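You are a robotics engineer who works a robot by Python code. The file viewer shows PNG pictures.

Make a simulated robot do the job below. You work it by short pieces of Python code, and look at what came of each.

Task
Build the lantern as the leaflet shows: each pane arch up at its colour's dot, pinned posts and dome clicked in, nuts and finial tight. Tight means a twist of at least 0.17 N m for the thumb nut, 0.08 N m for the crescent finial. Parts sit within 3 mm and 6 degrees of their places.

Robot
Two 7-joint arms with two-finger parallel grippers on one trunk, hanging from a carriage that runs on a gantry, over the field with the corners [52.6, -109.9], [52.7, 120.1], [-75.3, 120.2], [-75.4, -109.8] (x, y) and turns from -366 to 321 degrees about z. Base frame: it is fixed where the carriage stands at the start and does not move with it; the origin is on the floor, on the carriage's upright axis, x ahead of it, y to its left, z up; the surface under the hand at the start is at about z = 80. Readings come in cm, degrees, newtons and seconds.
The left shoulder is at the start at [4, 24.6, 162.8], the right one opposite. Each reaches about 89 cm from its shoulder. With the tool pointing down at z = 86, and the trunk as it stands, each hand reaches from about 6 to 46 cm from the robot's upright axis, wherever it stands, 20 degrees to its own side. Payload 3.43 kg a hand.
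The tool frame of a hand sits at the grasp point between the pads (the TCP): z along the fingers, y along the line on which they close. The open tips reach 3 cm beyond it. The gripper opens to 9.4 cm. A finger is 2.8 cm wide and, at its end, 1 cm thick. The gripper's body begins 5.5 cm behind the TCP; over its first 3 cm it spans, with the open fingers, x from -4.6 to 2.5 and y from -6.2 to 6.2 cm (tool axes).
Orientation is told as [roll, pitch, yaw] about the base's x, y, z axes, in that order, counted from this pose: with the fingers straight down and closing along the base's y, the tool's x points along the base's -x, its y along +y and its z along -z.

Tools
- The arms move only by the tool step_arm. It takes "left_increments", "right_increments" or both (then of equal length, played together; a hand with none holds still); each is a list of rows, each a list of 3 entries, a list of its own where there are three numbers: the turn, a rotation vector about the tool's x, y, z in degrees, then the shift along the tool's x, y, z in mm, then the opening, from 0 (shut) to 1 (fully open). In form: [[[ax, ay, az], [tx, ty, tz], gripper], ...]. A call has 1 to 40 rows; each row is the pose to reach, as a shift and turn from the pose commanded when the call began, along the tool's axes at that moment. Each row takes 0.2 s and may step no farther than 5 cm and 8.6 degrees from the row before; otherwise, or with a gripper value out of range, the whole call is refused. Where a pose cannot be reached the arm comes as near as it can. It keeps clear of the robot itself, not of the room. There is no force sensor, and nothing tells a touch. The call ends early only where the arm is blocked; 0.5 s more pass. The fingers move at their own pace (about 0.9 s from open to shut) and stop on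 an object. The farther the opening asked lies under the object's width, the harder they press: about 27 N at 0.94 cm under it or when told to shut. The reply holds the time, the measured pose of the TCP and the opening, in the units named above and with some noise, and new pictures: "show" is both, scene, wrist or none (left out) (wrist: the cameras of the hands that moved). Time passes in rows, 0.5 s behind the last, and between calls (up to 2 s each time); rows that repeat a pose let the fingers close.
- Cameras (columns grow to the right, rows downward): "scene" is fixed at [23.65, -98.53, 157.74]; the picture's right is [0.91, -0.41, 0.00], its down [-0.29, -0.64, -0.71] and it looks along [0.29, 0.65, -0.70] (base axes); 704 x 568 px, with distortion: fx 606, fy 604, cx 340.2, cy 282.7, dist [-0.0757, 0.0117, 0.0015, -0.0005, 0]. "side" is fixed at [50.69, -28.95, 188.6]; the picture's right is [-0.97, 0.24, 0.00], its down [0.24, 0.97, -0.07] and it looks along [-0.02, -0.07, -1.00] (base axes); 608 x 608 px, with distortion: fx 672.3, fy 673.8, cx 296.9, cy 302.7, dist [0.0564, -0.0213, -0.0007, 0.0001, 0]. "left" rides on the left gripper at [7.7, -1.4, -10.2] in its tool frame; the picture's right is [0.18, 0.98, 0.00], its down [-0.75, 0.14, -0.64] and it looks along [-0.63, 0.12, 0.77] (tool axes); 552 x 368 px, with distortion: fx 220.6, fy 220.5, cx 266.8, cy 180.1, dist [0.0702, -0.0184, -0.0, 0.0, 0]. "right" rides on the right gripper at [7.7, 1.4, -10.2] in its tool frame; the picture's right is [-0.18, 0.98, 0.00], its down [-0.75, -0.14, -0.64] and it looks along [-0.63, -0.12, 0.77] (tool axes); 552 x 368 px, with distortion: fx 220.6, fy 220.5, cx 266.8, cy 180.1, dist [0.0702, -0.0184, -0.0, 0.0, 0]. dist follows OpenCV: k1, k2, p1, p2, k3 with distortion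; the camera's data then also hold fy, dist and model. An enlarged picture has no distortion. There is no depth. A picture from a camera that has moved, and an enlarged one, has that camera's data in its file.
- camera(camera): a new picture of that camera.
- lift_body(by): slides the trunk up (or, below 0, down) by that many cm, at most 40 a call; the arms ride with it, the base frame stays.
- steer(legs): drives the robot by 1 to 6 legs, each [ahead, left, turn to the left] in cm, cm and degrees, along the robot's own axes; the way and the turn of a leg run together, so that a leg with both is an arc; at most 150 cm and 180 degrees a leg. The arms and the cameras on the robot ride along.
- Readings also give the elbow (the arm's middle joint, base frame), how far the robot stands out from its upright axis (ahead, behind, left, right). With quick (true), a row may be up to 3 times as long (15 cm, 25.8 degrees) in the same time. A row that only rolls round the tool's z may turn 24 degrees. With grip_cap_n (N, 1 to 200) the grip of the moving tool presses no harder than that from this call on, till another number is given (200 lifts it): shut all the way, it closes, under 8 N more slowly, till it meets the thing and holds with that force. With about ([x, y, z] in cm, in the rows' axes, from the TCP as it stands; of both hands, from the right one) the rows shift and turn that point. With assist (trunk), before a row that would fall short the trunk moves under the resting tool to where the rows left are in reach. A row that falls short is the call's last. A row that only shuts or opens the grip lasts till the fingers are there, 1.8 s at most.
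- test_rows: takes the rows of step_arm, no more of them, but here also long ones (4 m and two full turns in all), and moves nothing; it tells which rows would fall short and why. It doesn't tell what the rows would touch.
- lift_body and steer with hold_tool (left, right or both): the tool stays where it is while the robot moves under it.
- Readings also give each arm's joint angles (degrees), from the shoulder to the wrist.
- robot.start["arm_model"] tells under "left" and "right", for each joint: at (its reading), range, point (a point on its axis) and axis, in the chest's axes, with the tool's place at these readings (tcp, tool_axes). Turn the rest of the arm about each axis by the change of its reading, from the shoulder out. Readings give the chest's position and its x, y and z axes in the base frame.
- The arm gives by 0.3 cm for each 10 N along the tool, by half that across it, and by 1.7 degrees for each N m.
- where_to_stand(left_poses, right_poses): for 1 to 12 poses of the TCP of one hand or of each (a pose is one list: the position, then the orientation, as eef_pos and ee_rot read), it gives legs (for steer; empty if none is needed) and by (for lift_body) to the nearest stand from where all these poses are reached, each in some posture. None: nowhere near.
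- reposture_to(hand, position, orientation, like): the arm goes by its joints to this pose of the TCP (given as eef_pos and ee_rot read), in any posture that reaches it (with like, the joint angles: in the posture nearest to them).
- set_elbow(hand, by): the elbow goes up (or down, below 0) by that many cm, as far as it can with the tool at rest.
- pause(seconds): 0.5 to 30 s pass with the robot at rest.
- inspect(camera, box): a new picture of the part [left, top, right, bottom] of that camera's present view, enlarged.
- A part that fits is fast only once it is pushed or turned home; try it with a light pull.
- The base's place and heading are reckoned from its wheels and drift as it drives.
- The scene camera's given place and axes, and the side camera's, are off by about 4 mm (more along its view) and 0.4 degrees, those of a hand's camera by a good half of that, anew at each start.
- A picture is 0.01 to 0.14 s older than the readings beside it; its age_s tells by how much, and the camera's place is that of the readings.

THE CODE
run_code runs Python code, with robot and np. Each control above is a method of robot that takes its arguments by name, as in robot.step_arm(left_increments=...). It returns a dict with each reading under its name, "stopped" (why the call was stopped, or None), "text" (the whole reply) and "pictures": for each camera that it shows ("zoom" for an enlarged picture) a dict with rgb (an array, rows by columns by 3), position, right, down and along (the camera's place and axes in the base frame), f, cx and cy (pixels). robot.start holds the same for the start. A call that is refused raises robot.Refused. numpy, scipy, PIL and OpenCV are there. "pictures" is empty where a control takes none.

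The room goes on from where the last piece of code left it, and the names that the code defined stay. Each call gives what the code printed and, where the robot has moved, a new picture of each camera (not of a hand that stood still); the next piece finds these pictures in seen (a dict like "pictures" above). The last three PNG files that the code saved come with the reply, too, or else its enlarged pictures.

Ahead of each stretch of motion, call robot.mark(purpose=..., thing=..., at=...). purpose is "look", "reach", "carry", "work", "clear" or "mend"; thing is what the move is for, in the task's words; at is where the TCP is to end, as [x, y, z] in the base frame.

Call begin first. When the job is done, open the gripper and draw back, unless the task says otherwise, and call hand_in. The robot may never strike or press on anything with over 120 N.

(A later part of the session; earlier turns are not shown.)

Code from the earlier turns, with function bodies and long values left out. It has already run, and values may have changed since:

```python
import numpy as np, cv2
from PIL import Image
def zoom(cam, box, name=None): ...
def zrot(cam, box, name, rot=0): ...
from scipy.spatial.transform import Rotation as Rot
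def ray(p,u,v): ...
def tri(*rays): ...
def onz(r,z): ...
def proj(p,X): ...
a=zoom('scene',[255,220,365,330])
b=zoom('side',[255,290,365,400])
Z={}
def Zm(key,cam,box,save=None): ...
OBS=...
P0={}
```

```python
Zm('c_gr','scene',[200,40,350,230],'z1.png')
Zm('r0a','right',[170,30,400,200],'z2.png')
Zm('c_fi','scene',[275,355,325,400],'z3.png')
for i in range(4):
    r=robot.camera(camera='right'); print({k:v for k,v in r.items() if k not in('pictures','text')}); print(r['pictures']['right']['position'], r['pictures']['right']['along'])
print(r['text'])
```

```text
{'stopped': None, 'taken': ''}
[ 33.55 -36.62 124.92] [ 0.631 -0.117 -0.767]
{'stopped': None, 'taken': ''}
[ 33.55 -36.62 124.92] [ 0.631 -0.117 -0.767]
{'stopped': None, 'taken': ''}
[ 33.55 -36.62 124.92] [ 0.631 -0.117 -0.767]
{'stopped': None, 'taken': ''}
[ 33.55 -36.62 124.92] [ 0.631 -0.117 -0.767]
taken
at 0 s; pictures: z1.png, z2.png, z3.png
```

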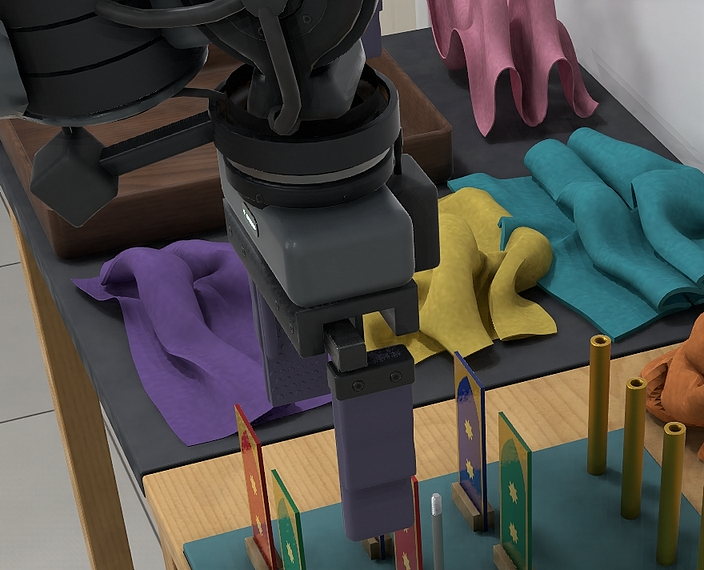

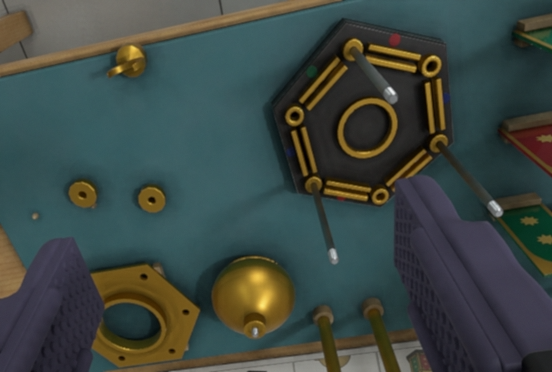

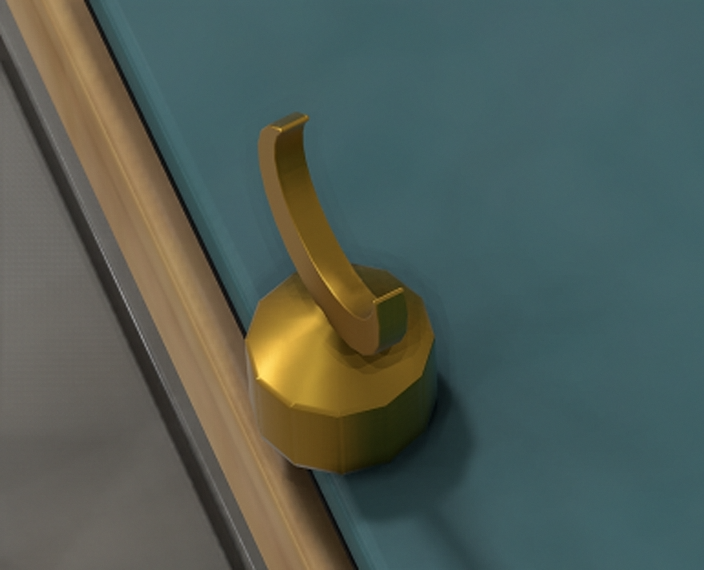

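```python
from scipy.optimize import least_squares
AM=robot.start['arm_model']
R0=np.diag([-1.,1.,-1.])
def Rrpy(rpy): return Rot.from_euler('xyz',rpy,degrees=True).as_matrix()@R0
def rpy_of(R): return Rot.from_matrix(R@R0.T).as_euler('xyz',degrees=True)
def Ryaw(y): return Rrpy([0,0,y])
def fk(hand,q,full=False):
    m=AM[hand]; R=np.eye(3); t=np.zeros(3); pts=[]
    for i in range(7):
        ax=np.array(m['axis'][i]); ax/=np.linalg.norm(ax); p=np.array(m['point'][i])
        pts.append(R@p+t)
        Ri=Rot.from_rotvec(ax*np.radians(q[i]-m['at'][i])).as_matrix()
        t=t+R@(p-Ri@p); R=R@Ri
    P=R@np.array(m['tcp'])+t; RR=R@np.array(m['tool_axes']).T
    return (P,RR,np.array(pts)) if full else (P,RR)
def ik(hand,P,R,chest,q0=None,w=0.003):
    m=AM[hand]; rg=np.array(m['range']); q0=np.array(m['at'] if q0 is None else q0,float)
    def f(q):
        p,r=fk(hand,q)
        return np.r_[p+chest-P, 30*Rot.from_matrix(r@R.T).as_rotvec(), w*(q-q0)*np.array([1,1,1,.3,1,.5,.1])]
    s=least_squares(f,np.clip(q0,rg[:,0]+3.1,rg[:,1]-3.1),bounds=(rg[:,0]+3,rg[:,1]-3))
    return s.x, np.linalg.norm(s.fun[:6]), fk(hand,s.x,True)[2][3]+chest
poses={'candle':([60.5,-73.8,86.5],-51),'candle_pl':([48.5,-28.4,89],-51),'candle_hi':([48.5,-28.4,104],-51),'sl3':([68.9,-6.3,92],0),'rodA_hi':([42.5,-29.4,109],0),'po1':([69,-33.5,93],0),
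'paneR2':([44.2,-7.4,94],90),'paneR2b':([44.2,-7.4,94],-90),'paneB3':([59,-7.4,94],90),'pane_hi':([43.5,-26.5,110],69),'plate':([65,-54.3,86],0),'finial':([39.5,-45.5,86],0),'fin_pl':([48.5,-28.4,111],0),'nut3':([47.7,-65,84],90)}
for chest in ([18,-13,148],[15,-12,144]):
    print(chest)
    for k,(P,y) in poses.items():
        q,e,el=ik('right',np.array(P),Ryaw(y),np.array(chest,float)); print(' ',k,q.round(0),round(e,2),el.round(0))
print(robot.where_to_stand(right_poses=[list(P)+[0,0,y] for P,y in list(poses.values())[:12]])['text'])
```

```text
[18, -13, 148]
  candle [ 24.  19.  40.  41.   5. -71.   2.] 0.0 [ 37. -51. 120.]
  candle_pl [-17.   5. -20. 102.   9. -84.  62.] 0.0 [ 15. -40. 115.]
  candle_hi [ -17.    6.  -18.  126.    0. -108.   70.] 0.0 [ 15. -40. 115.]
  sl3 [ 29. -20. -28.  42.   9. -77.  24.] 0.0 [ 40. -25. 122.]
  rodA_hi [ -26.   10.  -20.  140.   -0. -112.   22.] 0.59 [ 10. -42. 116.]
  po1 [ 14.  -2.  -6.  75.  10. -89.  -3.] 0.0 [ 33. -36. 116.]
  paneR2 [ -2.   2. -53.  96.  -4. -93. -33.] 0.0 [ 23. -37. 114.]
  paneR2b [ -2.   2. -53.  97.  -3. -93. 146.] 0.0 [ 23. -37. 114.]
  paneB3 [ 11.  -9. -39.  75.   4. -90. -54.] 0.0 [ 31. -30. 116.]
  pane_hi [ -22.   11.  -25.  139.   -0. -112.  -42.] 1.68 [ 12. -43. 116.]
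  plate [ 15.   3.  21.  62.  10. -77. -32.] 0.0 [ 33. -41. 116.]
  finial [-27. -16.  22. 106.  12. -75. -38.] 0.0 [ 10. -30. 117.]
  fin_pl [ -17.    6.  -18.  134.    0. -112.   19.] 2.99 [ 15. -40. 115.]
  nut3 [   1.   -1.   47.   77.    9.  -77. -146.] 0.0 [ 25. -39. 114.]
[15, -12, 144]
  candle [ 28.  21.  37.  41.   7. -75.   2.] 0.0 [ 36. -51. 118.]
  candle_pl [-14.   4. -17. 106.   6. -91.  62.] 0.0 [ 14. -38. 110.]
  candle_hi [ -12.    3.  -15.  127.    0. -112.   67.] 1.38 [ 15. -38. 110.]
  sl3 [ 33. -20. -25.  44.  11. -82.  21.] 0.0 [ 38. -24. 119.]
  rodA_hi [ -23.    7.  -16.  141.    0. -112.   17.] 3.65 [  8. -40. 112.]
  po1 [ 19.  -1.  -5.  75.   9. -93.  -4.] 0.0 [ 33. -36. 113.]
  paneR2 [  -2.    0.  -47.  101.   -7. -100.  -36.] 0.0 [ 20. -34. 110.]
  paneR2b [  -1.    0.  -47.  101.   -6. -100.  143.] 0.0 [ 20. -34. 110.]
  paneB3 [ 14. -10. -35.  78.   2. -95. -55.] 0.0 [ 30. -29. 113.]
  pane_hi [ -20.    8.  -21.  141.    0. -112.  -47.] 4.6 [ 10. -40. 111.]
  plate [ 19.   5.  20.  63.  11. -82. -32.] 0.0 [ 32. -41. 113.]
  finial [-25. -11.  18. 111.  15. -83. -36.] 0.0 [  7. -31. 113.]
  fin_pl [ -14.    4.  -15.  135.    0. -112.   16.] 5.83 [ 14. -38. 110.]
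  nut3 [   3.    1.   44.   80.   13.  -83. -147.] 0.0 [ 23. -39. 110.]
legs: [[45.0, -15.0, 0.0]]
by: -10.0
at 0 s; pictures: scene, side
```

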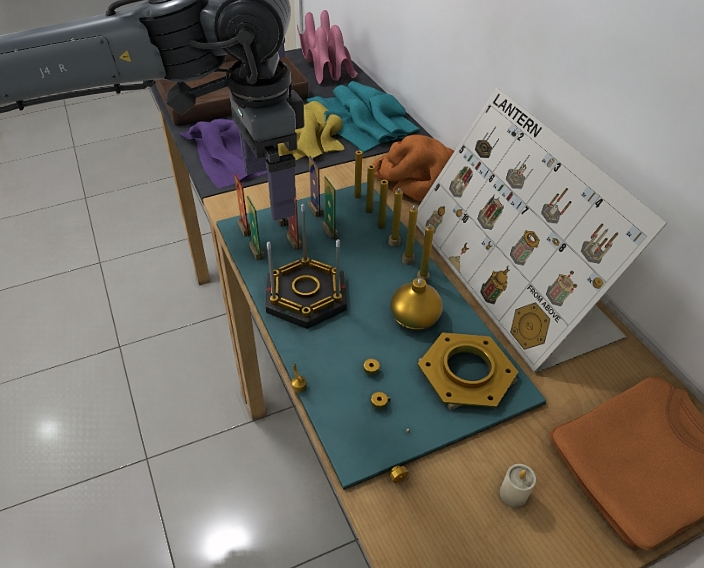

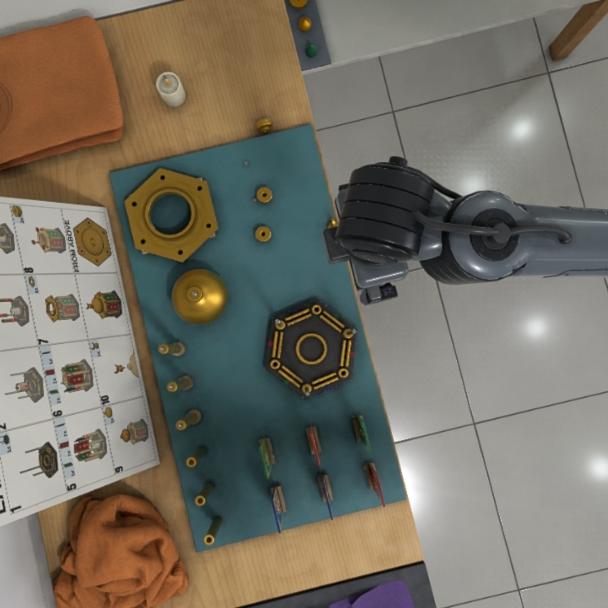

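```python
def planar(P,chest):
    S=np.array(chest)+[4,-24.62,0]; W=np.array(P)+[0,0,19.]; d=W-S; D=np.linalg.norm(d)
    L1,L2=34.0,36.5
    if D>L1+L2: return None
    j4=np.degrees(np.arccos((D*D-L1*L1-L2*L2)/(2*L1*L2)))
    el=np.degrees(np.arcsin(d[2]/D)); al=np.degrees(np.arcsin(L1*np.sin(np.radians(j4))/D))
    return D,j4,90+el+al
PP={'candle':[60.5,-73.8,86],'sl3':[68.9,-6.3,92.5],'po1':[69,-33.5,93],'rodA_hi':[42.5,-29.4,110],'rodB_hi':[52.4,-33.2,110],'pane_hi':[43.5,-26.5,110.5],'plate':[65,-54.3,86],'nut3':[47.7,-65,84],'fin':[48.5,-28.4,111]}
for ch in ([18,-13,152],[22,-13,153],[26,-13,155],[30,-13,157],[24,-6,156],[22,-4,155],[24,-18,153],[30,-20,155]):
    print(ch,{k:(None if planar(P,ch) is None else tuple(int(x) for x in planar(P,ch))) for k,P in PP.items()})
```

```text
[18, -13, 152] {'candle': None, 'sl3': (69, 19, 63), 'po1': (61, 57, 77), 'rodA_hi': (31, 126, 103), 'rodB_hi': (38, 114, 107), 'pane_hi': (33, 124, 105), 'plate': (65, 41, 64), 'nut3': (61, 57, 65), 'fin': (35, 119, 108)}
[22, -13, 153] {'candle': (69, 21, 56), 'sl3': (67, 34, 68), 'po1': (59, 64, 77), 'rodA_hi': (30, 129, 97), 'rodB_hi': (35, 118, 104), 'pane_hi': (31, 127, 101), 'plate': (64, 49, 65), 'nut3': (60, 60, 63), 'fin': (33, 123, 104)}
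[26, -13, 155] {'candle': (68, 24, 55), 'sl3': (66, 40, 68), 'po1': (58, 68, 75), 'rodA_hi': (29, 129, 90), 'rodB_hi': (34, 121, 98), 'pane_hi': (30, 128, 94), 'plate': (63, 52, 62), 'nut3': (61, 58, 60), 'fin': (32, 125, 98)}
[30, -13, 157] {'candle': (68, 26, 53), 'sl3': (65, 44, 67), 'po1': (57, 71, 72), 'rodA_hi': (30, 129, 83), 'rodB_hi': (33, 122, 91), 'pane_hi': (31, 127, 87), 'plate': (62, 54, 60), 'nut3': (62, 56, 56), 'fin': (32, 126, 91)}
[24, -6, 156] {'candle': None, 'sl3': (65, 44, 68), 'po1': (60, 62, 73), 'rodA_hi': (30, 128, 88), 'rodB_hi': (36, 117, 97), 'pane_hi': (30, 128, 91), 'plate': (67, 34, 57), 'nut3': (66, 40, 56), 'fin': (33, 123, 96)}
[22, -4, 155] {'candle': None, 'sl3': (65, 45, 69), 'po1': (61, 60, 74), 'rodA_hi': (30, 128, 92), 'rodB_hi': (37, 116, 100), 'pane_hi': (30, 127, 94), 'plate': (68, 27, 56), 'nut3': (67, 35, 56), 'fin': (33, 123, 99)}
[24, -18, 153] {'candle': (65, 42, 63), 'sl3': (68, 26, 65), 'po1': (58, 67, 78), 'rodA_hi': (31, 127, 99), 'rodB_hi': (35, 119, 103), 'pane_hi': (32, 125, 102), 'plate': (61, 57, 66), 'nut3': (58, 68, 63), 'fin': (33, 122, 104)}
[30, -20, 155] {'candle': (63, 50, 62), 'sl3': (67, 32, 65), 'po1': (56, 73, 75), 'rodA_hi': (31, 127, 93), 'rodB_hi': (33, 122, 97), 'pane_hi': (32, 124, 97), 'plate': (59, 64, 63), 'nut3': (57, 70, 59), 'fin': (33, 124, 99)}
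at 0 s; pictures: none, as the robot has not moved
```

```python
from scipy.spatial.transform import Slerp
print('candle bottom',tri(ray(Z['c_ca'],305,352),ray(Z['s_ca'],333,343)))
print('sleeve bottom',tri(ray(Z['c_po'],265,333),ray(Z['s_sl'],299,37)))
CMD={h:[np.array(AM[h]['tcp'])+np.array([0,-0.03,162.76]), R0.copy(), 1.0] for h in ('left','right')}
LAST={'r':robot.start}
LOG=[]
def plan(hand,wps,T=None,smooth=0.4):
    """wps: dicts P,R,g,v(cm/s),w(deg/s),dwell. returns list of (P,R,g) at 0.2 s"""
    P,R,g=CMD[hand]; ts=[0.];Ps=[P];Rs=[R];gs=[g]
    for w in wps:
        P2=np.array(w.get('P',Ps[-1]),float); R2=w.get('R',Rs[-1]); g2=w.get('g',gs[-1])
        ang=np.degrees(Rot.from_matrix(Rs[-1].T@R2).magnitude())
        dt=max(np.linalg.norm(P2-Ps[-1])/w.get('v',22.), ang/w.get('w',41.), w.get('t',0.02))
        ts.append(ts[-1]+dt);Ps.append(P2);Rs.append(R2);gs.append(g2)
    ts=np.array(ts)
    n=int(np.ceil((ts[-1]+smooth)/0.2-1e-6)) if T is None else T
    ts=ts*((n*0.2-smooth)/ts[-1])
    sl=Slerp(ts,Rot.from_matrix(np.array(Rs))); Ps=np.array(Ps); out=[]
    for i in range(1,n+1):
        tt=np.clip(i*0.2-np.linspace(0,smooth,9),0,ts[-1])
        p=np.array([np.interp(tt,ts,Ps[:,k]).mean() for k in range(3)])
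        out.append((p,sl(tt).mean().as_matrix(),float(np.interp(min(i*0.2,ts[-1]),ts,gs))))
    out[-1]=(Ps[-1],Rs[-1],gs[-1])
    return out
def rows_of(hand,traj):
    P,R,_=CMD[hand]
    return [[Rot.from_matrix(R.T@r).as_rotvec(degrees=True).round(4).tolist(),((R.T@(p-P))*10).round(4).tolist(),round(float(g),4)] for p,r,g in traj]
def meas(r,hand): return np.array(r[hand+'_eef_pos']),Rrpy(r[hand+'_ee_rot'])
def report(r,hands=('right',)):
    LAST['r']=r
    for h in hands:
        p,R=meas(r,h); e=Rot.from_matrix(R@CMD[h][1].T).as_rotvec(degrees=True)
        LOG.append((h,r['time_s'],CMD[h][0].copy(),CMD[h][1].copy(),p,R,r[h+'_finger_gap'],r[h+'_joint angles'],r['chest position']))
        print(f"t={r['time_s']} {h} pos {p} rot {r[h+'_ee_rot']} gap {r[h+'_finger_gap']} | meas-cmd {(p-CMD[h][0]).round(2)} {e.round(2)} | q {r[h+'_joint angles']} chest {r['chest position']} stopped {r['stopped']}")
def run(right=None,left=None,**kw):
    n=len(right or left); r=None
    for i in range(0,n,40):
        a={}
        if right: a['right_increments']=rows_of('right',right[i:i+40])
        if left: a['left_increments']=rows_of('left',left[i:i+40])
        r=robot.step_arm(**a,**kw)
        for h,t in (('right',right),('left',left)):
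            if t: CMD[h]=list(t[i:i+40][-1])
        if r['stopped']:
            print('STOPPED',r['text']); break
    report(r,[h for h,t in (('right',right),('left',left)) if t]); return r
def go(*wps,hand='right',smooth=0.4,**kw):
    return run(**{hand:plan(hand,wps,smooth=smooth)},**kw)
def test(*wps,hand='right'):
    t=plan(hand,wps); print(len(t),'rows'); s=t if len(t)<=40 else t[1::2]+[t[-1]]
    print(robot.test_rows(**{hand+'_increments':rows_of(hand,s)})['text'])
SH=np.array([24,-14,-10.5])
RL=Rrpy([0,-40,-60]); print(RL)
print(ik('left',np.array([32,5,100.])-SH,RL,np.array([0,0,162.76])))
test(dict(P=np.array([32,5,100.])-SH,R=RL),hand='left')
test(dict(P=np.array([59,-71.,98.])-SH,R=Ryaw(-51)))
```

```text
candle bottom (array([ 60.471, -73.845,  80.552]), [0.07491727496695831, 0.07491727496694268])
sleeve bottom (array([ 68.908, -17.117,  82.04 ]), [0.051036078646451946, 0.05103607864644782])
[[-0.383  0.866  0.321]
 [ 0.663  0.5   -0.557]
 [-0.643  0.    -0.766]]
(array([-63.   ,  50.193, -17.475, 124.642,  -7.985, -11.46 ,  -1.93 ]), np.float64(0.0032630139592501463), array([-14.615,  50.04 , 149.924]))
14 rows
every row is in reach
9 rows
every row is in reach
at 0 s; pictures: scene, side
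```

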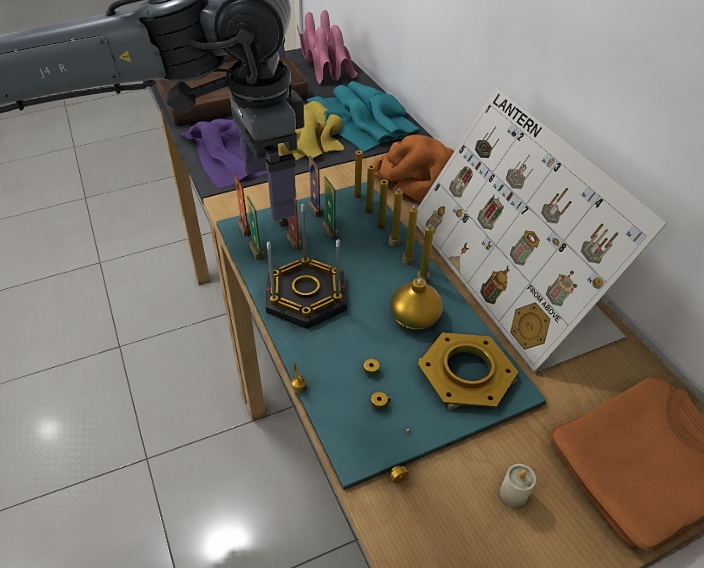

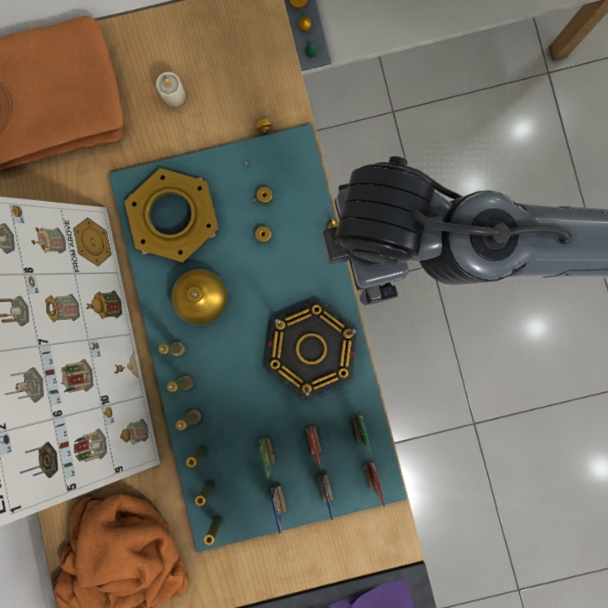

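```python
Zm('r0_base','right',[275,35,395,160]); Zm('r0_nu','right',[170,45,290,135]); Zm('r0_dp','right',[190,125,345,200]); Zm('r0_pa','right',[385,15,550,160])
robot.mark(purpose='reach',thing='candle',at=[60.5,-73.8,86.5])
tl=plan('left',[dict(P=np.array([32,5,100.])-SH,R=RL)])
tr=plan('right',[dict(P=np.array([59,-71.,98.])-SH,R=Ryaw(-51))],T=len(tl))
r=run(right=tr,left=tl)
r=robot.steer(legs=[[24,-14,0]]); print(r['text'])
```

```text
t=3.6 right pos [ 35.05 -56.99 108.61] rot [0.1, 0.1, -50.8] gap 9.37 | meas-cmd [0.05 0.01 0.11] [ 0.14 -0.01  0.2 ] | q [7.8, 7.4, 40.9, 80.2, 26.2, -91.2, -16.9] chest [-0.0, -0.03, 162.76] stopped None
t=3.6 left pos [  7.95  19.07 110.5 ] rot [-0.1, -40.0, -59.8] gap 9.38 | meas-cmd [-0.05  0.07  0.  ] [-0.04  0.07  0.14] | q [-62.5, 0.8, 20.2, 122.2, -60.2, -21.4, -22.0] chest [-0.0, -0.03, 162.76] stopped None
time_s: 5.6
left_eef_pos: [31.98, 5.24, 110.67]
left_ee_rot: [-0.1, -40.0, -59.7]
left_finger_gap: 9.38
left_joint angles: [-62.5, 0.9, 20.3, 122.2, -60.3, -21.3, -21.9]
left_elbow: [-0.86, 12.04, 144.45]
right_eef_pos: [59.17, -70.75, 108.49]
right_ee_rot: [0.0, 0.2, -50.6]
right_finger_gap: 9.37
right_joint angles: [7.8, 7.4, 40.9, 80.1, 26.2, -91.1, -16.9]
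right_elbow: [35.21, -44.84, 130.08]
trunk travel left (down, up): [-78.1, 0.0]
robot x, y, heading: [23.91, -13.57, -0.0]
stands out: [40.8, 32.2, 40.9, 62.0]
chest position: [23.95, -13.9, 162.87]
chest axes: [[1.0, 0.0038, -0.0002], [-0.0038, 1.0, 0.0001], [0.0002, -0.0001, 1.0]]
at 6 s; pictures: scene, right, left, side, 051_zoom.png, 052_zoom.png, 053_zoom.png
```

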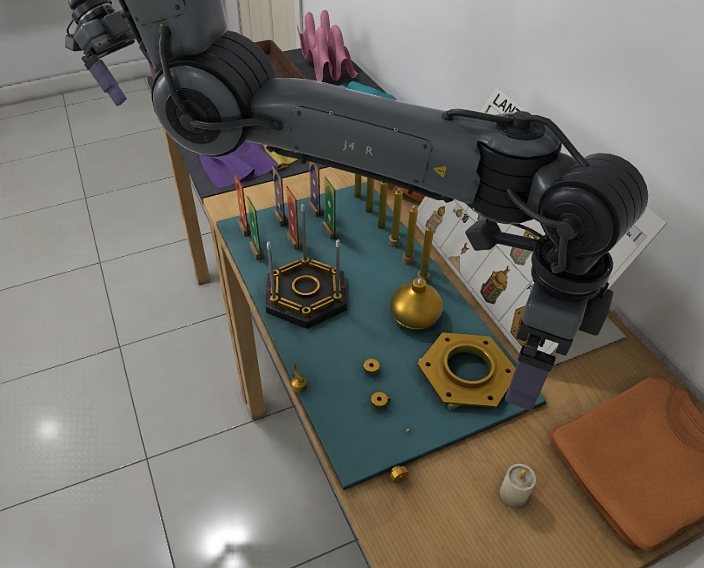

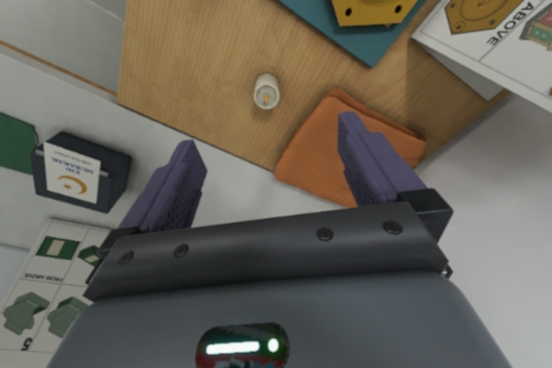

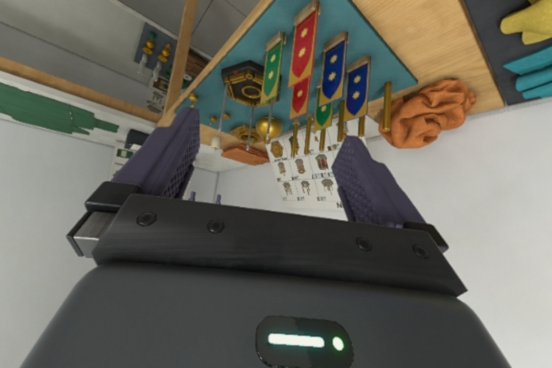

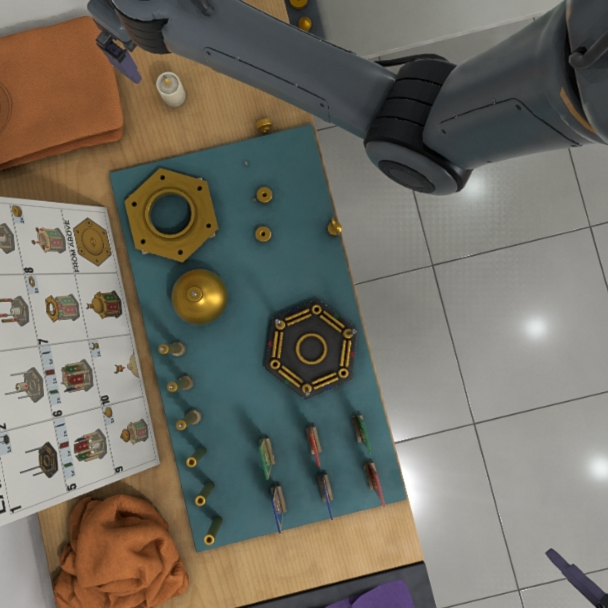

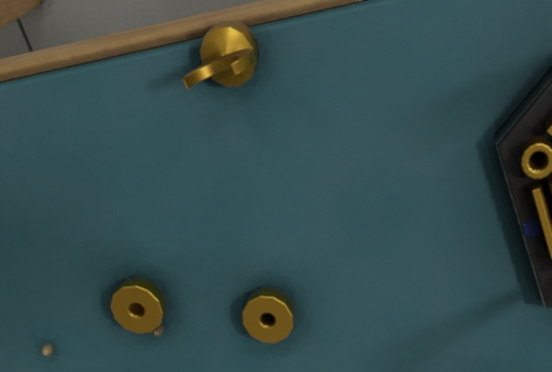

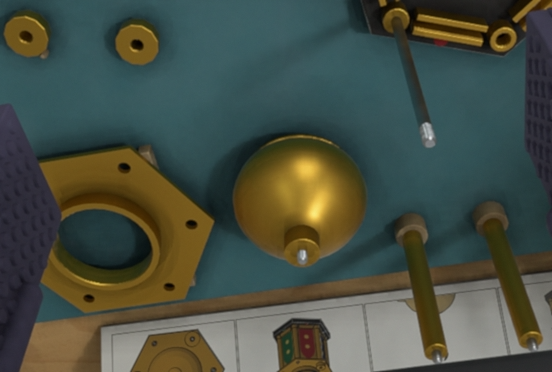

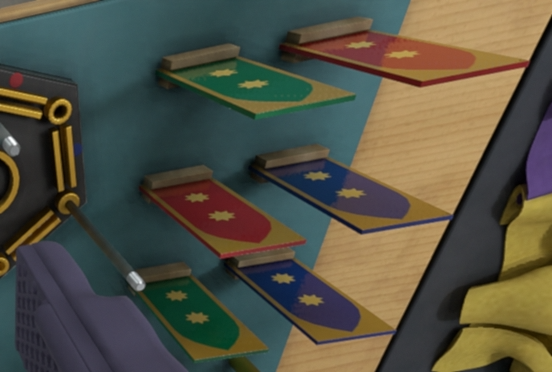

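```python
Zm('r1_ca','right',[220,60,312,122]); Zm('r1_pl','right',[310,0,430,75]); Zm('s_fi','side',[300,195,370,265])
Zm('l1_base','left',[205,50,305,150])
ch=np.array(r['chest position']); CA=np.array(r['chest axes']).T; 
Rh=Rot.from_euler('z',np.arctan2(CA[1,0],CA[0,0])).as_matrix()
for h in CMD:
    CMD[h][0]=np.array([23.95,-13.9,162.76])+Rh@(CMD[h][0]-np.array([0,-0.03,162.76])); CMD[h][1]=Rh@CMD[h][1]
report(r,('right','left'))
r=robot.lift_body(by=-10.5)
for h in CMD: CMD[h][0]=CMD[h][0]+[0,0,-10.5]
report(r,('right','left')); print(r['text'])
Zm('r2_ca','right',[200,50,330,140],'z1.png')
Zm('c2_f','scene',[470,380,580,520],'z2.png')
Image.fromarray(Z['s_fi']['rgb']).save('z3.png')
```

```text
t=5.6 right pos [ 59.17 -70.75 108.49] rot [0.0, 0.2, -50.6] gap 9.37 | meas-cmd [ 0.   -0.01 -0.01] [0.15 0.13 0.18] | q [7.8, 7.4, 40.9, 80.1, 26.2, -91.1, -16.9] chest [23.95, -13.9, 162.87] stopped None
t=5.6 left pos [ 31.98   5.24 110.67] rot [-0.1, -40.0, -59.7] gap 9.38 | meas-cmd [0.1  0.08 0.17] [-0.04  0.07  0.02] | q [-62.5, 0.9, 20.3, 122.2, -60.3, -21.3, -21.9] chest [23.95, -13.9, 162.87] stopped None
t=7.4 right pos [ 59.22 -70.86  98.2 ] rot [0.0, 0.1, -50.6] gap 9.37 | meas-cmd [ 0.05 -0.12  0.2 ] [0.08 0.06 0.18] | q [7.7, 7.4, 40.9, 80.2, 26.2, -91.1, -16.9] chest [24.01, -14.02, 152.33] stopped None
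t=7.4 left pos [ 31.84   5.02 100.18] rot [0.0, -40.0, -59.7] gap 9.38 | meas-cmd [-0.04 -0.14  0.18] [0.   0.   0.08] | q [-62.5, 0.9, 20.3, 122.3, -60.3, -21.3, -21.9] chest [24.01, -14.02, 152.33] stopped None
time_s: 7.4
left_eef_pos: [31.84, 5.02, 100.18]
left_ee_rot: [0.0, -40.0, -59.7]
left_finger_gap: 9.38
left_joint angles: [-62.5, 0.9, 20.3, 122.3, -60.3, -21.3, -21.9]
left_elbow: [-0.89, 11.95, 134.0]
right_eef_pos: [59.22, -70.86, 98.2]
right_ee_rot: [0.0, 0.1, -50.6]
right_finger_gap: 9.37
right_joint angles: [7.7, 7.4, 40.9, 80.2, 26.2, -91.1, -16.9]
right_elbow: [35.09, -45.09, 119.59]
trunk travel left (down, up): [-67.6, 10.5]
robot x, y, heading: [23.95, -13.6, -0.0]
stands out: [40.8, 32.2, 40.9, 62.1]
chest position: [24.01, -14.02, 152.33]
chest axes: [[1.0, 0.0038, 0.0001], [-0.0038, 1.0, 0.0], [-0.0001, 0.0, 1.0]]
at 7 s; pictures: scene, right, left, side, z1.png, z2.png, z3.png
```

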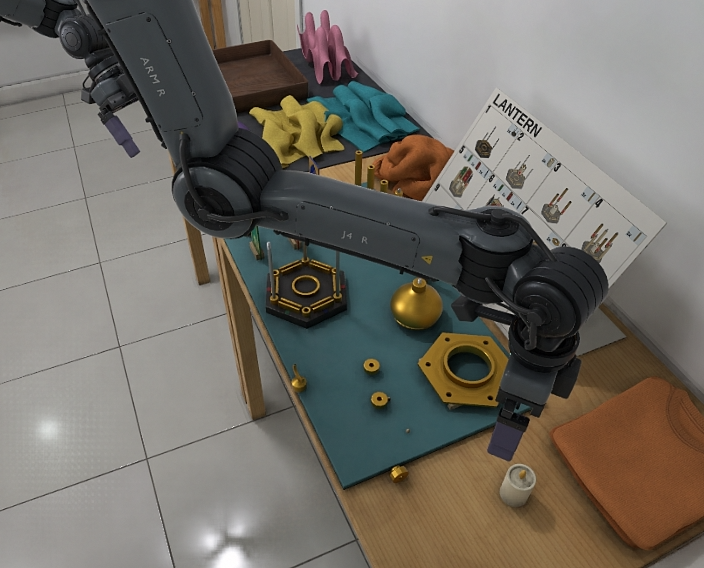

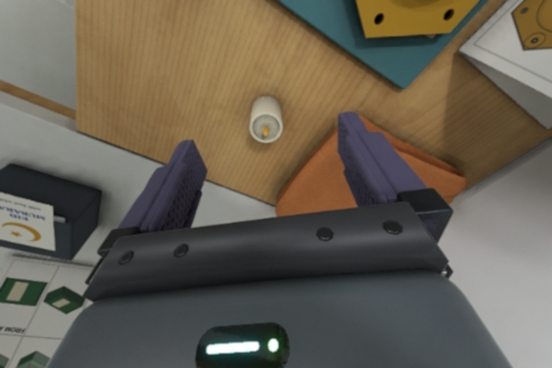

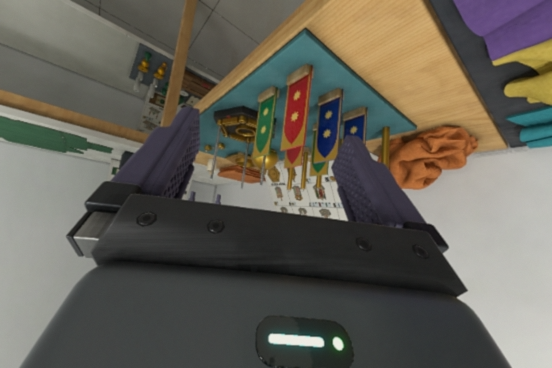

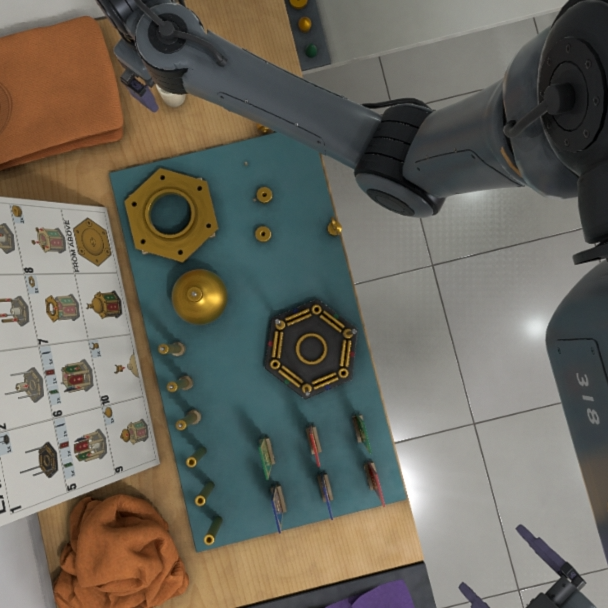

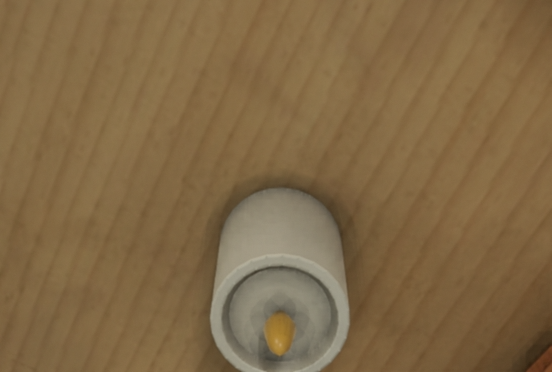

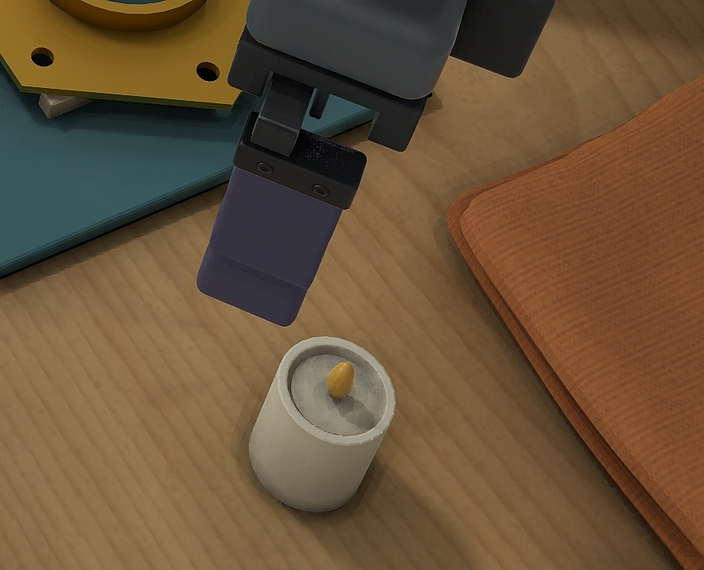

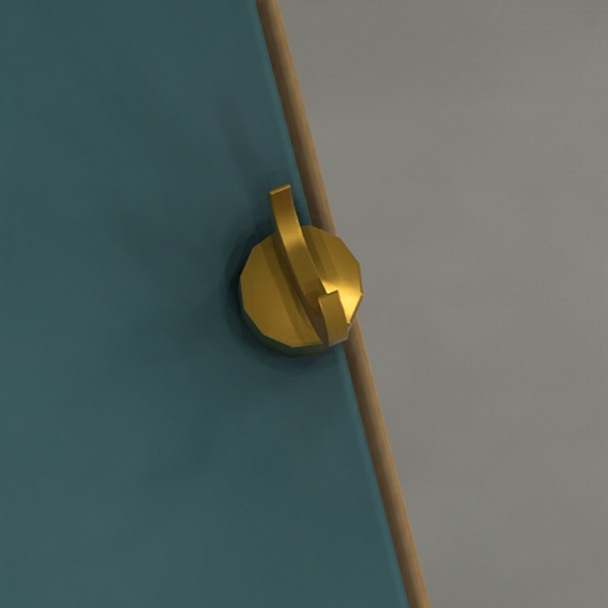

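```python
def sv(*keys):
    for i,k in enumerate(keys): Image.fromarray(Z[k]['rgb']).save(f'z{i+1}.png')
Zm('r2_ca','right',[220,88,312,150]); Zm('r2_pl','right',[350,0,470,95]); Zm('l2_base','left',[195,90,295,190])
def mont(keys,name,cols=2):
    ims=[Z[k]['rgb'] if isinstance(k,str) else k for k in keys]; H=max(i.shape[0] for i in ims); W=max(i.shape[1] for i in ims)
    rows=(len(ims)+cols-1)//cols; M=np.zeros((H*rows,W*cols,3),np.uint8)
    for j,i in enumerate(ims): M[(j//cols)*H:(j//cols)*H+i.shape[0],(j%cols)*W:(j%cols)*W+i.shape[1]]=i
    Image.fromarray(M).save(name); print(name,'tile',W,H)
mont(['r1_ca','r1_pl','r2_ca','r2_pl'],'z1.png'); mont(['r0_base','l1_base','l2_base'],'z2.png')
```

```text
z1.png tile 552 372
z2.png tile 552 372
at 7 s; pictures: z1.png, z2.png
```

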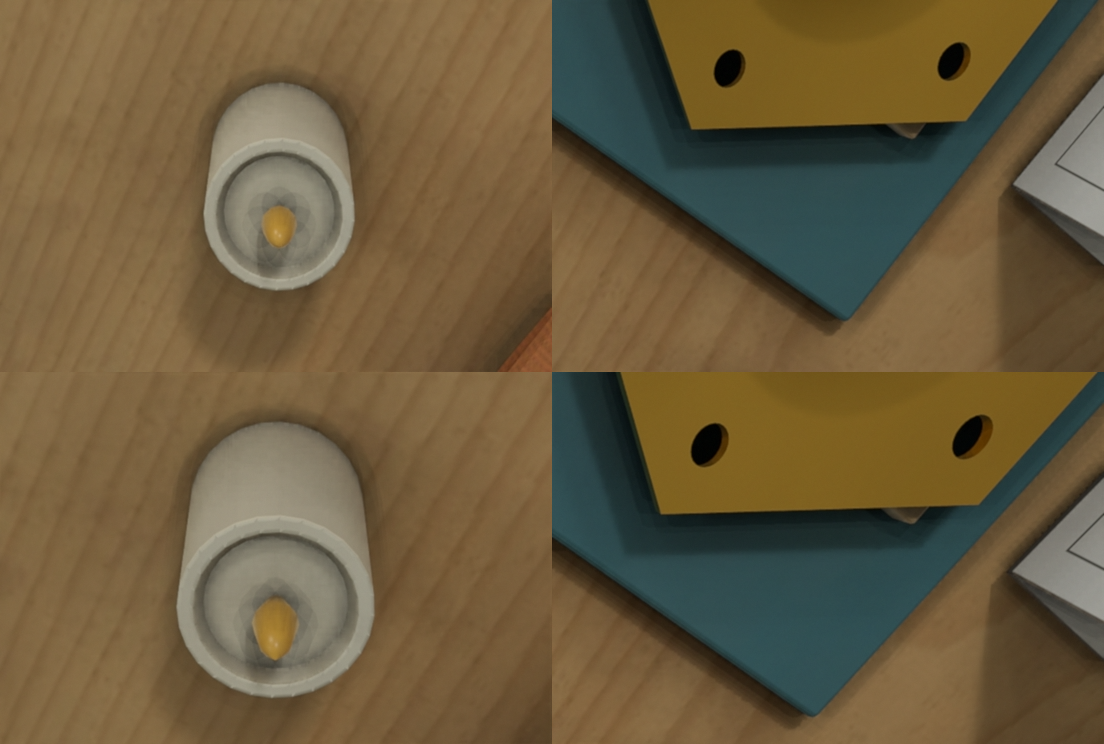

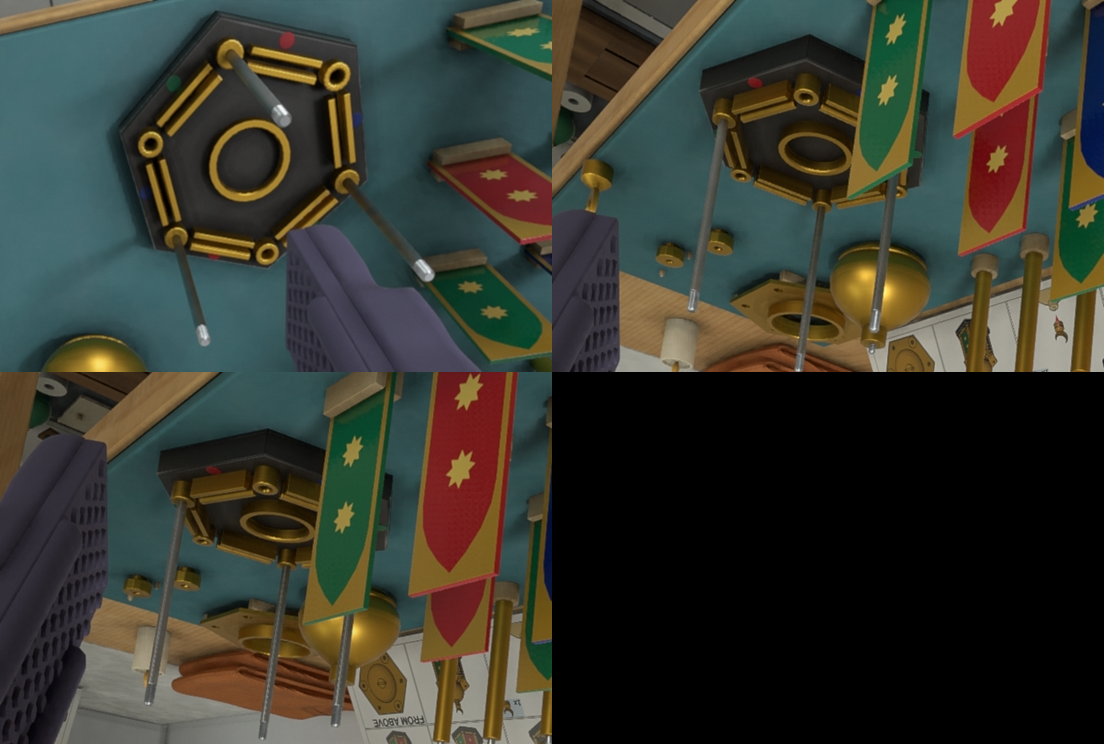

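```python
def camR(p): 
    M=np.c_[p['right'],p['down'],p['along']]; U,_,Vt=np.linalg.svd(M); return U@Vt
MOUNT={}
for h,s in (('right',1),('left',-1)):
    p=robot.start['pictures'][h]; P,R=meas(robot.start,h)
    MOUNT[h]=(R.T@(p['position']-P),R.T@camR(p))
print(MOUNT)
print([ (Z[k]['position']) for k in ('r1_ca','r2_ca')], [l[4]+l[5]@MOUNT['right'][0] for l in LOG if l[0]=='right'])
```

```text
{'right': (array([  7.73,   1.52, -10.14]), array([[-0.183, -0.753, -0.631],
       [ 0.983, -0.142, -0.117],
       [-0.002, -0.642,  0.767]])), 'left': (array([  7.587,  -1.586, -10.083]), array([[ 0.186, -0.754, -0.63 ],
       [ 0.983,  0.144,  0.118],
       [ 0.001, -0.641,  0.767]]))}
[array([ 55.37, -64.  , 118.81]), array([ 55.44, -63.94, 108.45])] [array([ 31.34 , -50.064, 118.766]), array([ 55.461, -63.839, 118.657]), array([ 55.499, -63.936, 108.353])]
at 7 s; pictures: none, as the robot has not moved
```

```python
def nomR(s):
    a=np.radians(10.5)*s; t=np.radians(40)
    rad=np.array([np.cos(a),np.sin(a),0]); al=-rad*np.sin(t)+np.array([0,0,np.cos(t)]); rt=np.array([-np.sin(a),np.cos(a),0])
    return np.c_[rt,np.cross(al,rt),al]
MOUNT={'right':(np.array([7.68,1.42,-10.2]),nomR(1)),'left':(np.array([7.68,-1.42,-10.2]),nomR(-1))}
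print(MOUNT['right'][1])
VIEW={}; PV={}
def addview(name,hand,cP,cR,mP,mR,gap,pic=None,pre=False):
    Ps=[mP]; Rs=[mR]
    if pic is not None:
        Rc=camR(pic)@MOUNT[hand][1].T; Rs.append(Rc); Ps.append(pic['position']-Rc@MOUNT[hand][0])
    VIEW[name]=dict(hand=hand,cP=np.array(cP),cR=cR,Ps=Ps,Rs=Rs,gap=gap,pre=pre)
for h in ('right','left'):
    addview(h[0]+'0',h,np.array(AM[h]['tcp'])+[0,-0.03,162.76],R0,*meas(robot.start,h),9.37,robot.start['pictures'][h],pre=True)
L=[l for l in LOG if l[0]=='right']; addview('r1','right',*L[1][2:7],Z['r1_ca']); addview('r2','right',*L[2][2:7],Z['r2_ca'])
L=[l for l in LOG if l[0]=='left']; addview('l1','left',*L[1][2:7],Z['l1_base']); addview('l2','left',*L[2][2:7],Z['l2_base'])
for k in Z:
    if k[0] in 'rl': PV[k]=k[:2]
def add(pic,**pts):
    for n,(u,v) in pts.items(): OBS.setdefault(n,[]).append((pic,u,v))
add('r1_pl',h4=(177,68),h3=(401,61)); add('r2_pl',h4=(157.5,72.5),h3=(420,64.5))
add('r1_ca',candle=(279,214.5)); add('r2_ca',candle=(275.5,234))
add('r0_base',rodA=(283,120),rodB=(204,341),rodC=(428,275),sockS=(150,144),sockW=(336,75),sockE=(266,252),dotR1=(287,40),dotG=(174,83))
add('s_base',sockE=(110,410))
add('r0_nu',nut1=(267,320),nut2=(136,310),peg3=(46,352))
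add('r0_dp',h6=(125,167),h1=(191,224),h2=(167,287),h3=(89,298),domepin=(303,262),po1=(438,359),po2=(533,347))
add('l2_base',rodA=(149,331),rodB=(262,366),rodC=(337,353),sockW=(265,117),sockS=(203,169),dotR1=(212,98))
add('l1_base',rodA=(141,308),rodC=(322,330),sockW=(254,97),sockS=(188,176),dotR1=(202,83),nut1=(167,245),nut2=(118,258),domepin=(320,351))
for k in ('G1a','G1b','R2a','R2b','G3a','G3b','B3a','B3b','R1b'): OBS.pop(k)
HEX=[(['rodA','rodB','rodC'],[0,120,240]),(['sockS','sockE','sockW'],[60,180,300]),(['h1','h2','h3','h4','h5','h6'],[0,-60,-120,-180,-240,-300])]
SAMEZ=[['rodA','rodB','rodC'],['sockS','sockE','sockW'],['dotR1','dotR2','dotG','dotB'],['sl1','sl2','sl3'],['po1','po2','po3'],['po1s','po2s','po3s'],['h1','h2','h3','h4','h5','h6'],['peg2','peg3']]
SAMEXY=[('po1','po1s'),('po2','po2s'),('po3','po3s'),('domepin','domeneck')]
TOOLPT={}   # name -> fixed in the tool frame
CAL={'x':None}
FIX={'scene':Z['c_base'],'side':Z['s_base']}
def camname(k): return {'c':'scene','s':'side','r':'right','l':'left'}[k[0]]
def rv(v): return Rot.from_rotvec(np.radians(v)).as_matrix()
def toolpose(vn,S):
    V=VIEW[vn]; d=S['v'].get(vn)
    if d is None:
        P=(V['cP']*2+sum(V['Ps']))/(2+len(V['Ps'])); R=Rot.from_matrix(np.array(V['Rs'])).mean().as_matrix()
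    else: P=V['cP']+d[:3]; R=rv(d[3:])@V['cR']
    if V['pre']:
        o=S['pre']; Rz=rv([0,0,o[2]]); P=Rz@(P-[24,-14,0])+[24+o[0],-14+o[1],0]; R=Rz@R
    return P,R
def campose(k,S):
    c=camname(k); d=S['c'][c]
    if c in FIX: return FIX[c]['position']+d[:3], camR(FIX[c])@rv(d[3:])
    P,R=toolpose(PV[k],S); return P+R@(MOUNT[c][0]+d[:3]), R@MOUNT[c][1]@rv(d[3:])
def cal(k):
    p=dict(Z[k]); P,R=campose(k,SOL); p.update(position=P,right=R[:,0],down=R[:,1],along=R[:,2]); return p
def BA(verbose=True):
    global SOL
    names=[n for n in OBS if len(OBS[n])>=2]
    vs=sorted({PV[o[0]] for n in names for o in OBS[n] if o[0] in PV and (o[0][0] in 'rl' or n in TOOLPT)})
    cs=['scene','side','right','left']
    def unpack(x):
        S={'c':{c:x[6*i:6*i+6] for i,c in enumerate(cs)},'pre':x[24:27]}; i=27; S['v']={}
        for v in vs: S['v'][v]=x[i:i+6]; i+=6
        S['p']={n:x[i+3*j:i+3*j+3] for j,n in enumerate(names)}; return S
    old=globals().get('SOL')
    x0=np.zeros(27+6*len(vs)+3*len(names))
    if old: x0[:24]=np.concatenate([old['c'][c] for c in cs]); x0[24:27]=old['pre']
    for j,n in enumerate(names):
        x0[27+6*len(vs)+3*j:][:3]= old['p'][n] if old and n in old['p'] else TOOLPT[n] if n in TOOLPT else tri(*[ray(Z[z],u,v) for z,u,v in OBS[n]])[0]
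    def res(x,det=None):
        S=unpack(x); r=[]; cp={}; tp={}
        for c in cs:
            s=(0.3,0.3) if c in FIX else (0.18,0.2); r+=list(S['c'][c][:3]/s[0])+list(S['c'][c][3:]/s[1])
        r+=list(S['pre']/[0.3,0.3,0.3])
        for v in vs:
            V=VIEW[v]; d=S['v'][v]; r+=list(d[:3]/V.get('sc',0.05))+list(d[3:]/0.2); R=rv(d[3:])@V['cR']
            for P in V['Ps']: r+=list((V['cP']+d[:3]-P)/0.08)
            for Rm in V['Rs']: r+=list(Rot.from_matrix(R@Rm.T).as_rotvec(degrees=True)/0.08)
        for n in names:
            for k,u,v in OBS[n]:
                if k not in cp: cp[k]=campose(k,S)
                X=S['p'][n]
                if n in TOOLPT:
                    if PV[k] not in tp: tp[PV[k]]=toolpose(PV[k],S)
                    X=tp[PV[k]][0]+tp[PV[k]][1]@X
                q=cp[k][1].T@(X-cp[k][0]); p=Z[k]
                e=np.array([p['cx']+p['f']*q[0]/q[2]-u,p['cy']+p['f']*q[1]/q[2]-v]); r+=list(e/1.3)
                if det is not None: det.append((n,k,e.round(1)))
        p=S['p']
        for g in SAMEZ:
            z=np.array([p[n][2] for n in g]); r+=list((z-z.mean())/0.01)
        for a_,b_ in SAMEXY: r+=list((p[a_][:2]-p[b_][:2])/0.02)
        for g,an in ((HEX[0][0]+HEX[1][0],HEX[0][1]+HEX[1][1]),HEX[2]):
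            w=np.array([p[n][0]+1j*p[n][1] for n in g]); e=np.exp(1j*np.radians(an)); c=w.mean(); a_=((w-c)/e).mean(); d=w-c-a_*e
            r+=list(d.real/0.01)+list(d.imag/0.01); S.setdefault('hex',[]).append((c,abs(a_),np.degrees(np.angle(a_))))
        for f_ in EXTRA: r+=list(f_(S))
        if det is not None: return S
        return np.array(r)
    s=least_squares(res,x0,loss='soft_l1',f_scale=2.0,max_nfev=25); det=[]; SOL=res(s.x,det)
    if verbose:
        print('cost',round(s.cost,1),'n',len(s.fun)-len(s.x)); print({c:v.round(2) for c,v in SOL['c'].items()},SOL['pre']); print({v:d.round(2) for v,d in SOL['v'].items()}); print(SOL['hex'])
        print('big',[d for d in det if np.abs(d[2]).max()>2.5])
EXTRA=[]
import time; t0=time.time(); BA(); print(time.time()-t0)
for n,X in SOL['p'].items(): print(n,X)
```

```text
[[-0.182 -0.753 -0.632]
 [ 0.983 -0.14  -0.117]
 [ 0.    -0.643  0.766]]
cost 48.5 n 226
{'scene': array([ 0.23, -0.07, -0.35, -0.27,  0.22, -0.28]), 'side': array([ 0.15, -0.01,  0.03,  0.03, -0.27,  0.08]), 'right': array([-0.01,  0.07, -0.01, -0.09, -0.14,  0.07]), 'left': array([-0.02, -0.2 , -0.09, -0.19, -0.24, -0.04])} [ 0.091  0.102 -0.229]
{'l1': array([ 0.  , -0.  ,  0.04,  0.04,  0.1 ,  0.07]), 'l2': array([ 0.02, -0.04,  0.08,  0.03,  0.07,  0.15]), 'r0': array([-0.02, -0.01,  0.03,  0.05, -0.  , -0.04]), 'r1': array([-0.02,  0.01,  0.01,  0.15,  0.13,  0.15]), 'r2': array([ 0.03, -0.06,  0.08,  0.09,  0.05,  0.14])}
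[(np.complex128(49.114199047749345-28.60171675835619j), np.float64(6.18383412272934), np.float64(-171.02927399806137)), (np.complex128(65.73427035635342-54.66570890242441j), np.float64(6.200371144597186), np.float64(90.0564317158388))]
big []
13.865633010864258
rodA [ 43.008 -29.566  95.82 ]
rodB [ 53.003 -33.408  95.824]
rodC [ 51.335 -22.829  95.824]
sockS [ 46.894 -34.376  83.456]
sockW [ 45.224 -23.794  83.455]
dotR1 [ 43.092 -26.295  82.386]
dotR2 [ 55.124 -30.904  82.383]
dotG [ 44.115 -32.608  82.383]
dotB [ 50.086 -34.929  82.384]
sl1 [ 69.66  -17.186  91.581]
sl2 [ 69.671 -11.691  91.58 ]
sl3 [69.66  -6.195 91.58 ]
po1 [ 69.697 -33.672  93.637]
po2 [ 69.698 -28.182  93.638]
po3 [ 69.69  -22.682  93.639]
po1s [ 69.7   -33.678  92.885]
po2s [ 69.696 -28.178  92.886]
po3s [ 69.688 -22.679  92.887]
domepin [ 64.226 -40.657  89.423]
domeneck [ 64.225 -40.66   88.614]
h1 [ 65.728 -48.466  82.129]
h2 [ 71.102 -51.562  82.13 ]
h3 [ 71.107 -57.758  82.13 ]
h4 [ 65.74  -60.867  82.128]
h5 [ 60.368 -57.771  82.128]
h6 [ 60.361 -51.57   82.129]
platering [ 65.764 -54.692  83.213]
nut1 [ 52.243 -48.214  82.206]
nut2 [ 50.54  -54.321  82.187]
peg2 [ 52.274 -54.234  81.301]
peg3 [ 52.231 -60.207  81.3  ]
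candle [ 61.07  -74.344  84.707]
sockE [ 55.221 -27.638  83.455]
at 7 s; pictures: none, as the robot has not moved
```

```python
def G(gap): return float(np.clip(gap/9.4,0,1))
NV=[3]
def view(hand='right'):
    l=[x for x in LOG if x[0]==hand][-1]; name=hand[0]+str(NV[0]); NV[0]+=1
    addview(name,hand,*l[2:7],robot.camera(camera=hand)['pictures'][hand]); CUR[hand]=name; return name
CUR={'left':'l2','right':'r2'}
def undist_px(cam,X):
    p=robot.camera(camera=cam)['pictures'][cam]
    q=camR(p).T@(np.array(X)-p['position']); x,y=q[:2]/q[2]; r2=x*x+y*y; k=p['dist']; s=1+k[0]*r2+k[1]*r2*r2
    return np.array([p['cx']+p['f']*x*s,p['cy']+p['fy']*y*s]),p['rgb'].shape
def look(key,cam,X,w):
    (u,v),sh=undist_px(cam,X); h=w*sh[0]/sh[1]
    u=np.clip(u,w/2,sh[1]-w/2); v=np.clip(v,h/2,sh[0]-h/2)
    p=Zm(key,cam,[int(round(u-w/2)),int(round(v-h/2)),int(round(u+w/2)),int(round(v+h/2))])
    PV[key]=CUR['left' if cam=='left' else 'right']; return p
Rc=Ryaw(-51.0); cand=SOL['p']['candle']
Pg=np.r_[cand[:2],85.9]-0.5*Rc[:,0]
robot.mark(purpose='reach',thing='candle',at=Pg.tolist())
r=go(dict(P=Pg+[0,0,5],R=Rc,g=G(6.0),v=14),dict(P=Pg,v=9))
r=run(right=[(Pg,Rc,0.)]); v=view(); print(v)
look('r3_ca','right',cand,150); look('c3_ca','scene',cand+[0,0,3],115)
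sv('r3_ca','c3_ca')
```

```text
t=9.5 right pos [ 61.68 -74.7   85.88] rot [0.1, 0.4, -50.6] gap 6.03 | meas-cmd [ 0.3   0.03 -0.02] [0.37 0.18 0.4 ] | q [23.1, 17.7, 49.9, 35.1, 15.1, -62.7, -14.3] chest [24.0, -14.02, 152.33] stopped None
t=10.8 right pos [ 61.67 -74.69  85.87] rot [0.1, 0.4, -50.6] gap 3.68 | meas-cmd [ 0.29  0.04 -0.03] [0.37 0.18 0.4 ] | q [23.1, 17.6, 49.9, 35.1, 15.1, -62.7, -14.4] chest [24.0, -14.02, 152.32] stopped None
r3
at 11 s; pictures: scene, right, side, z1.png, z2.png
```

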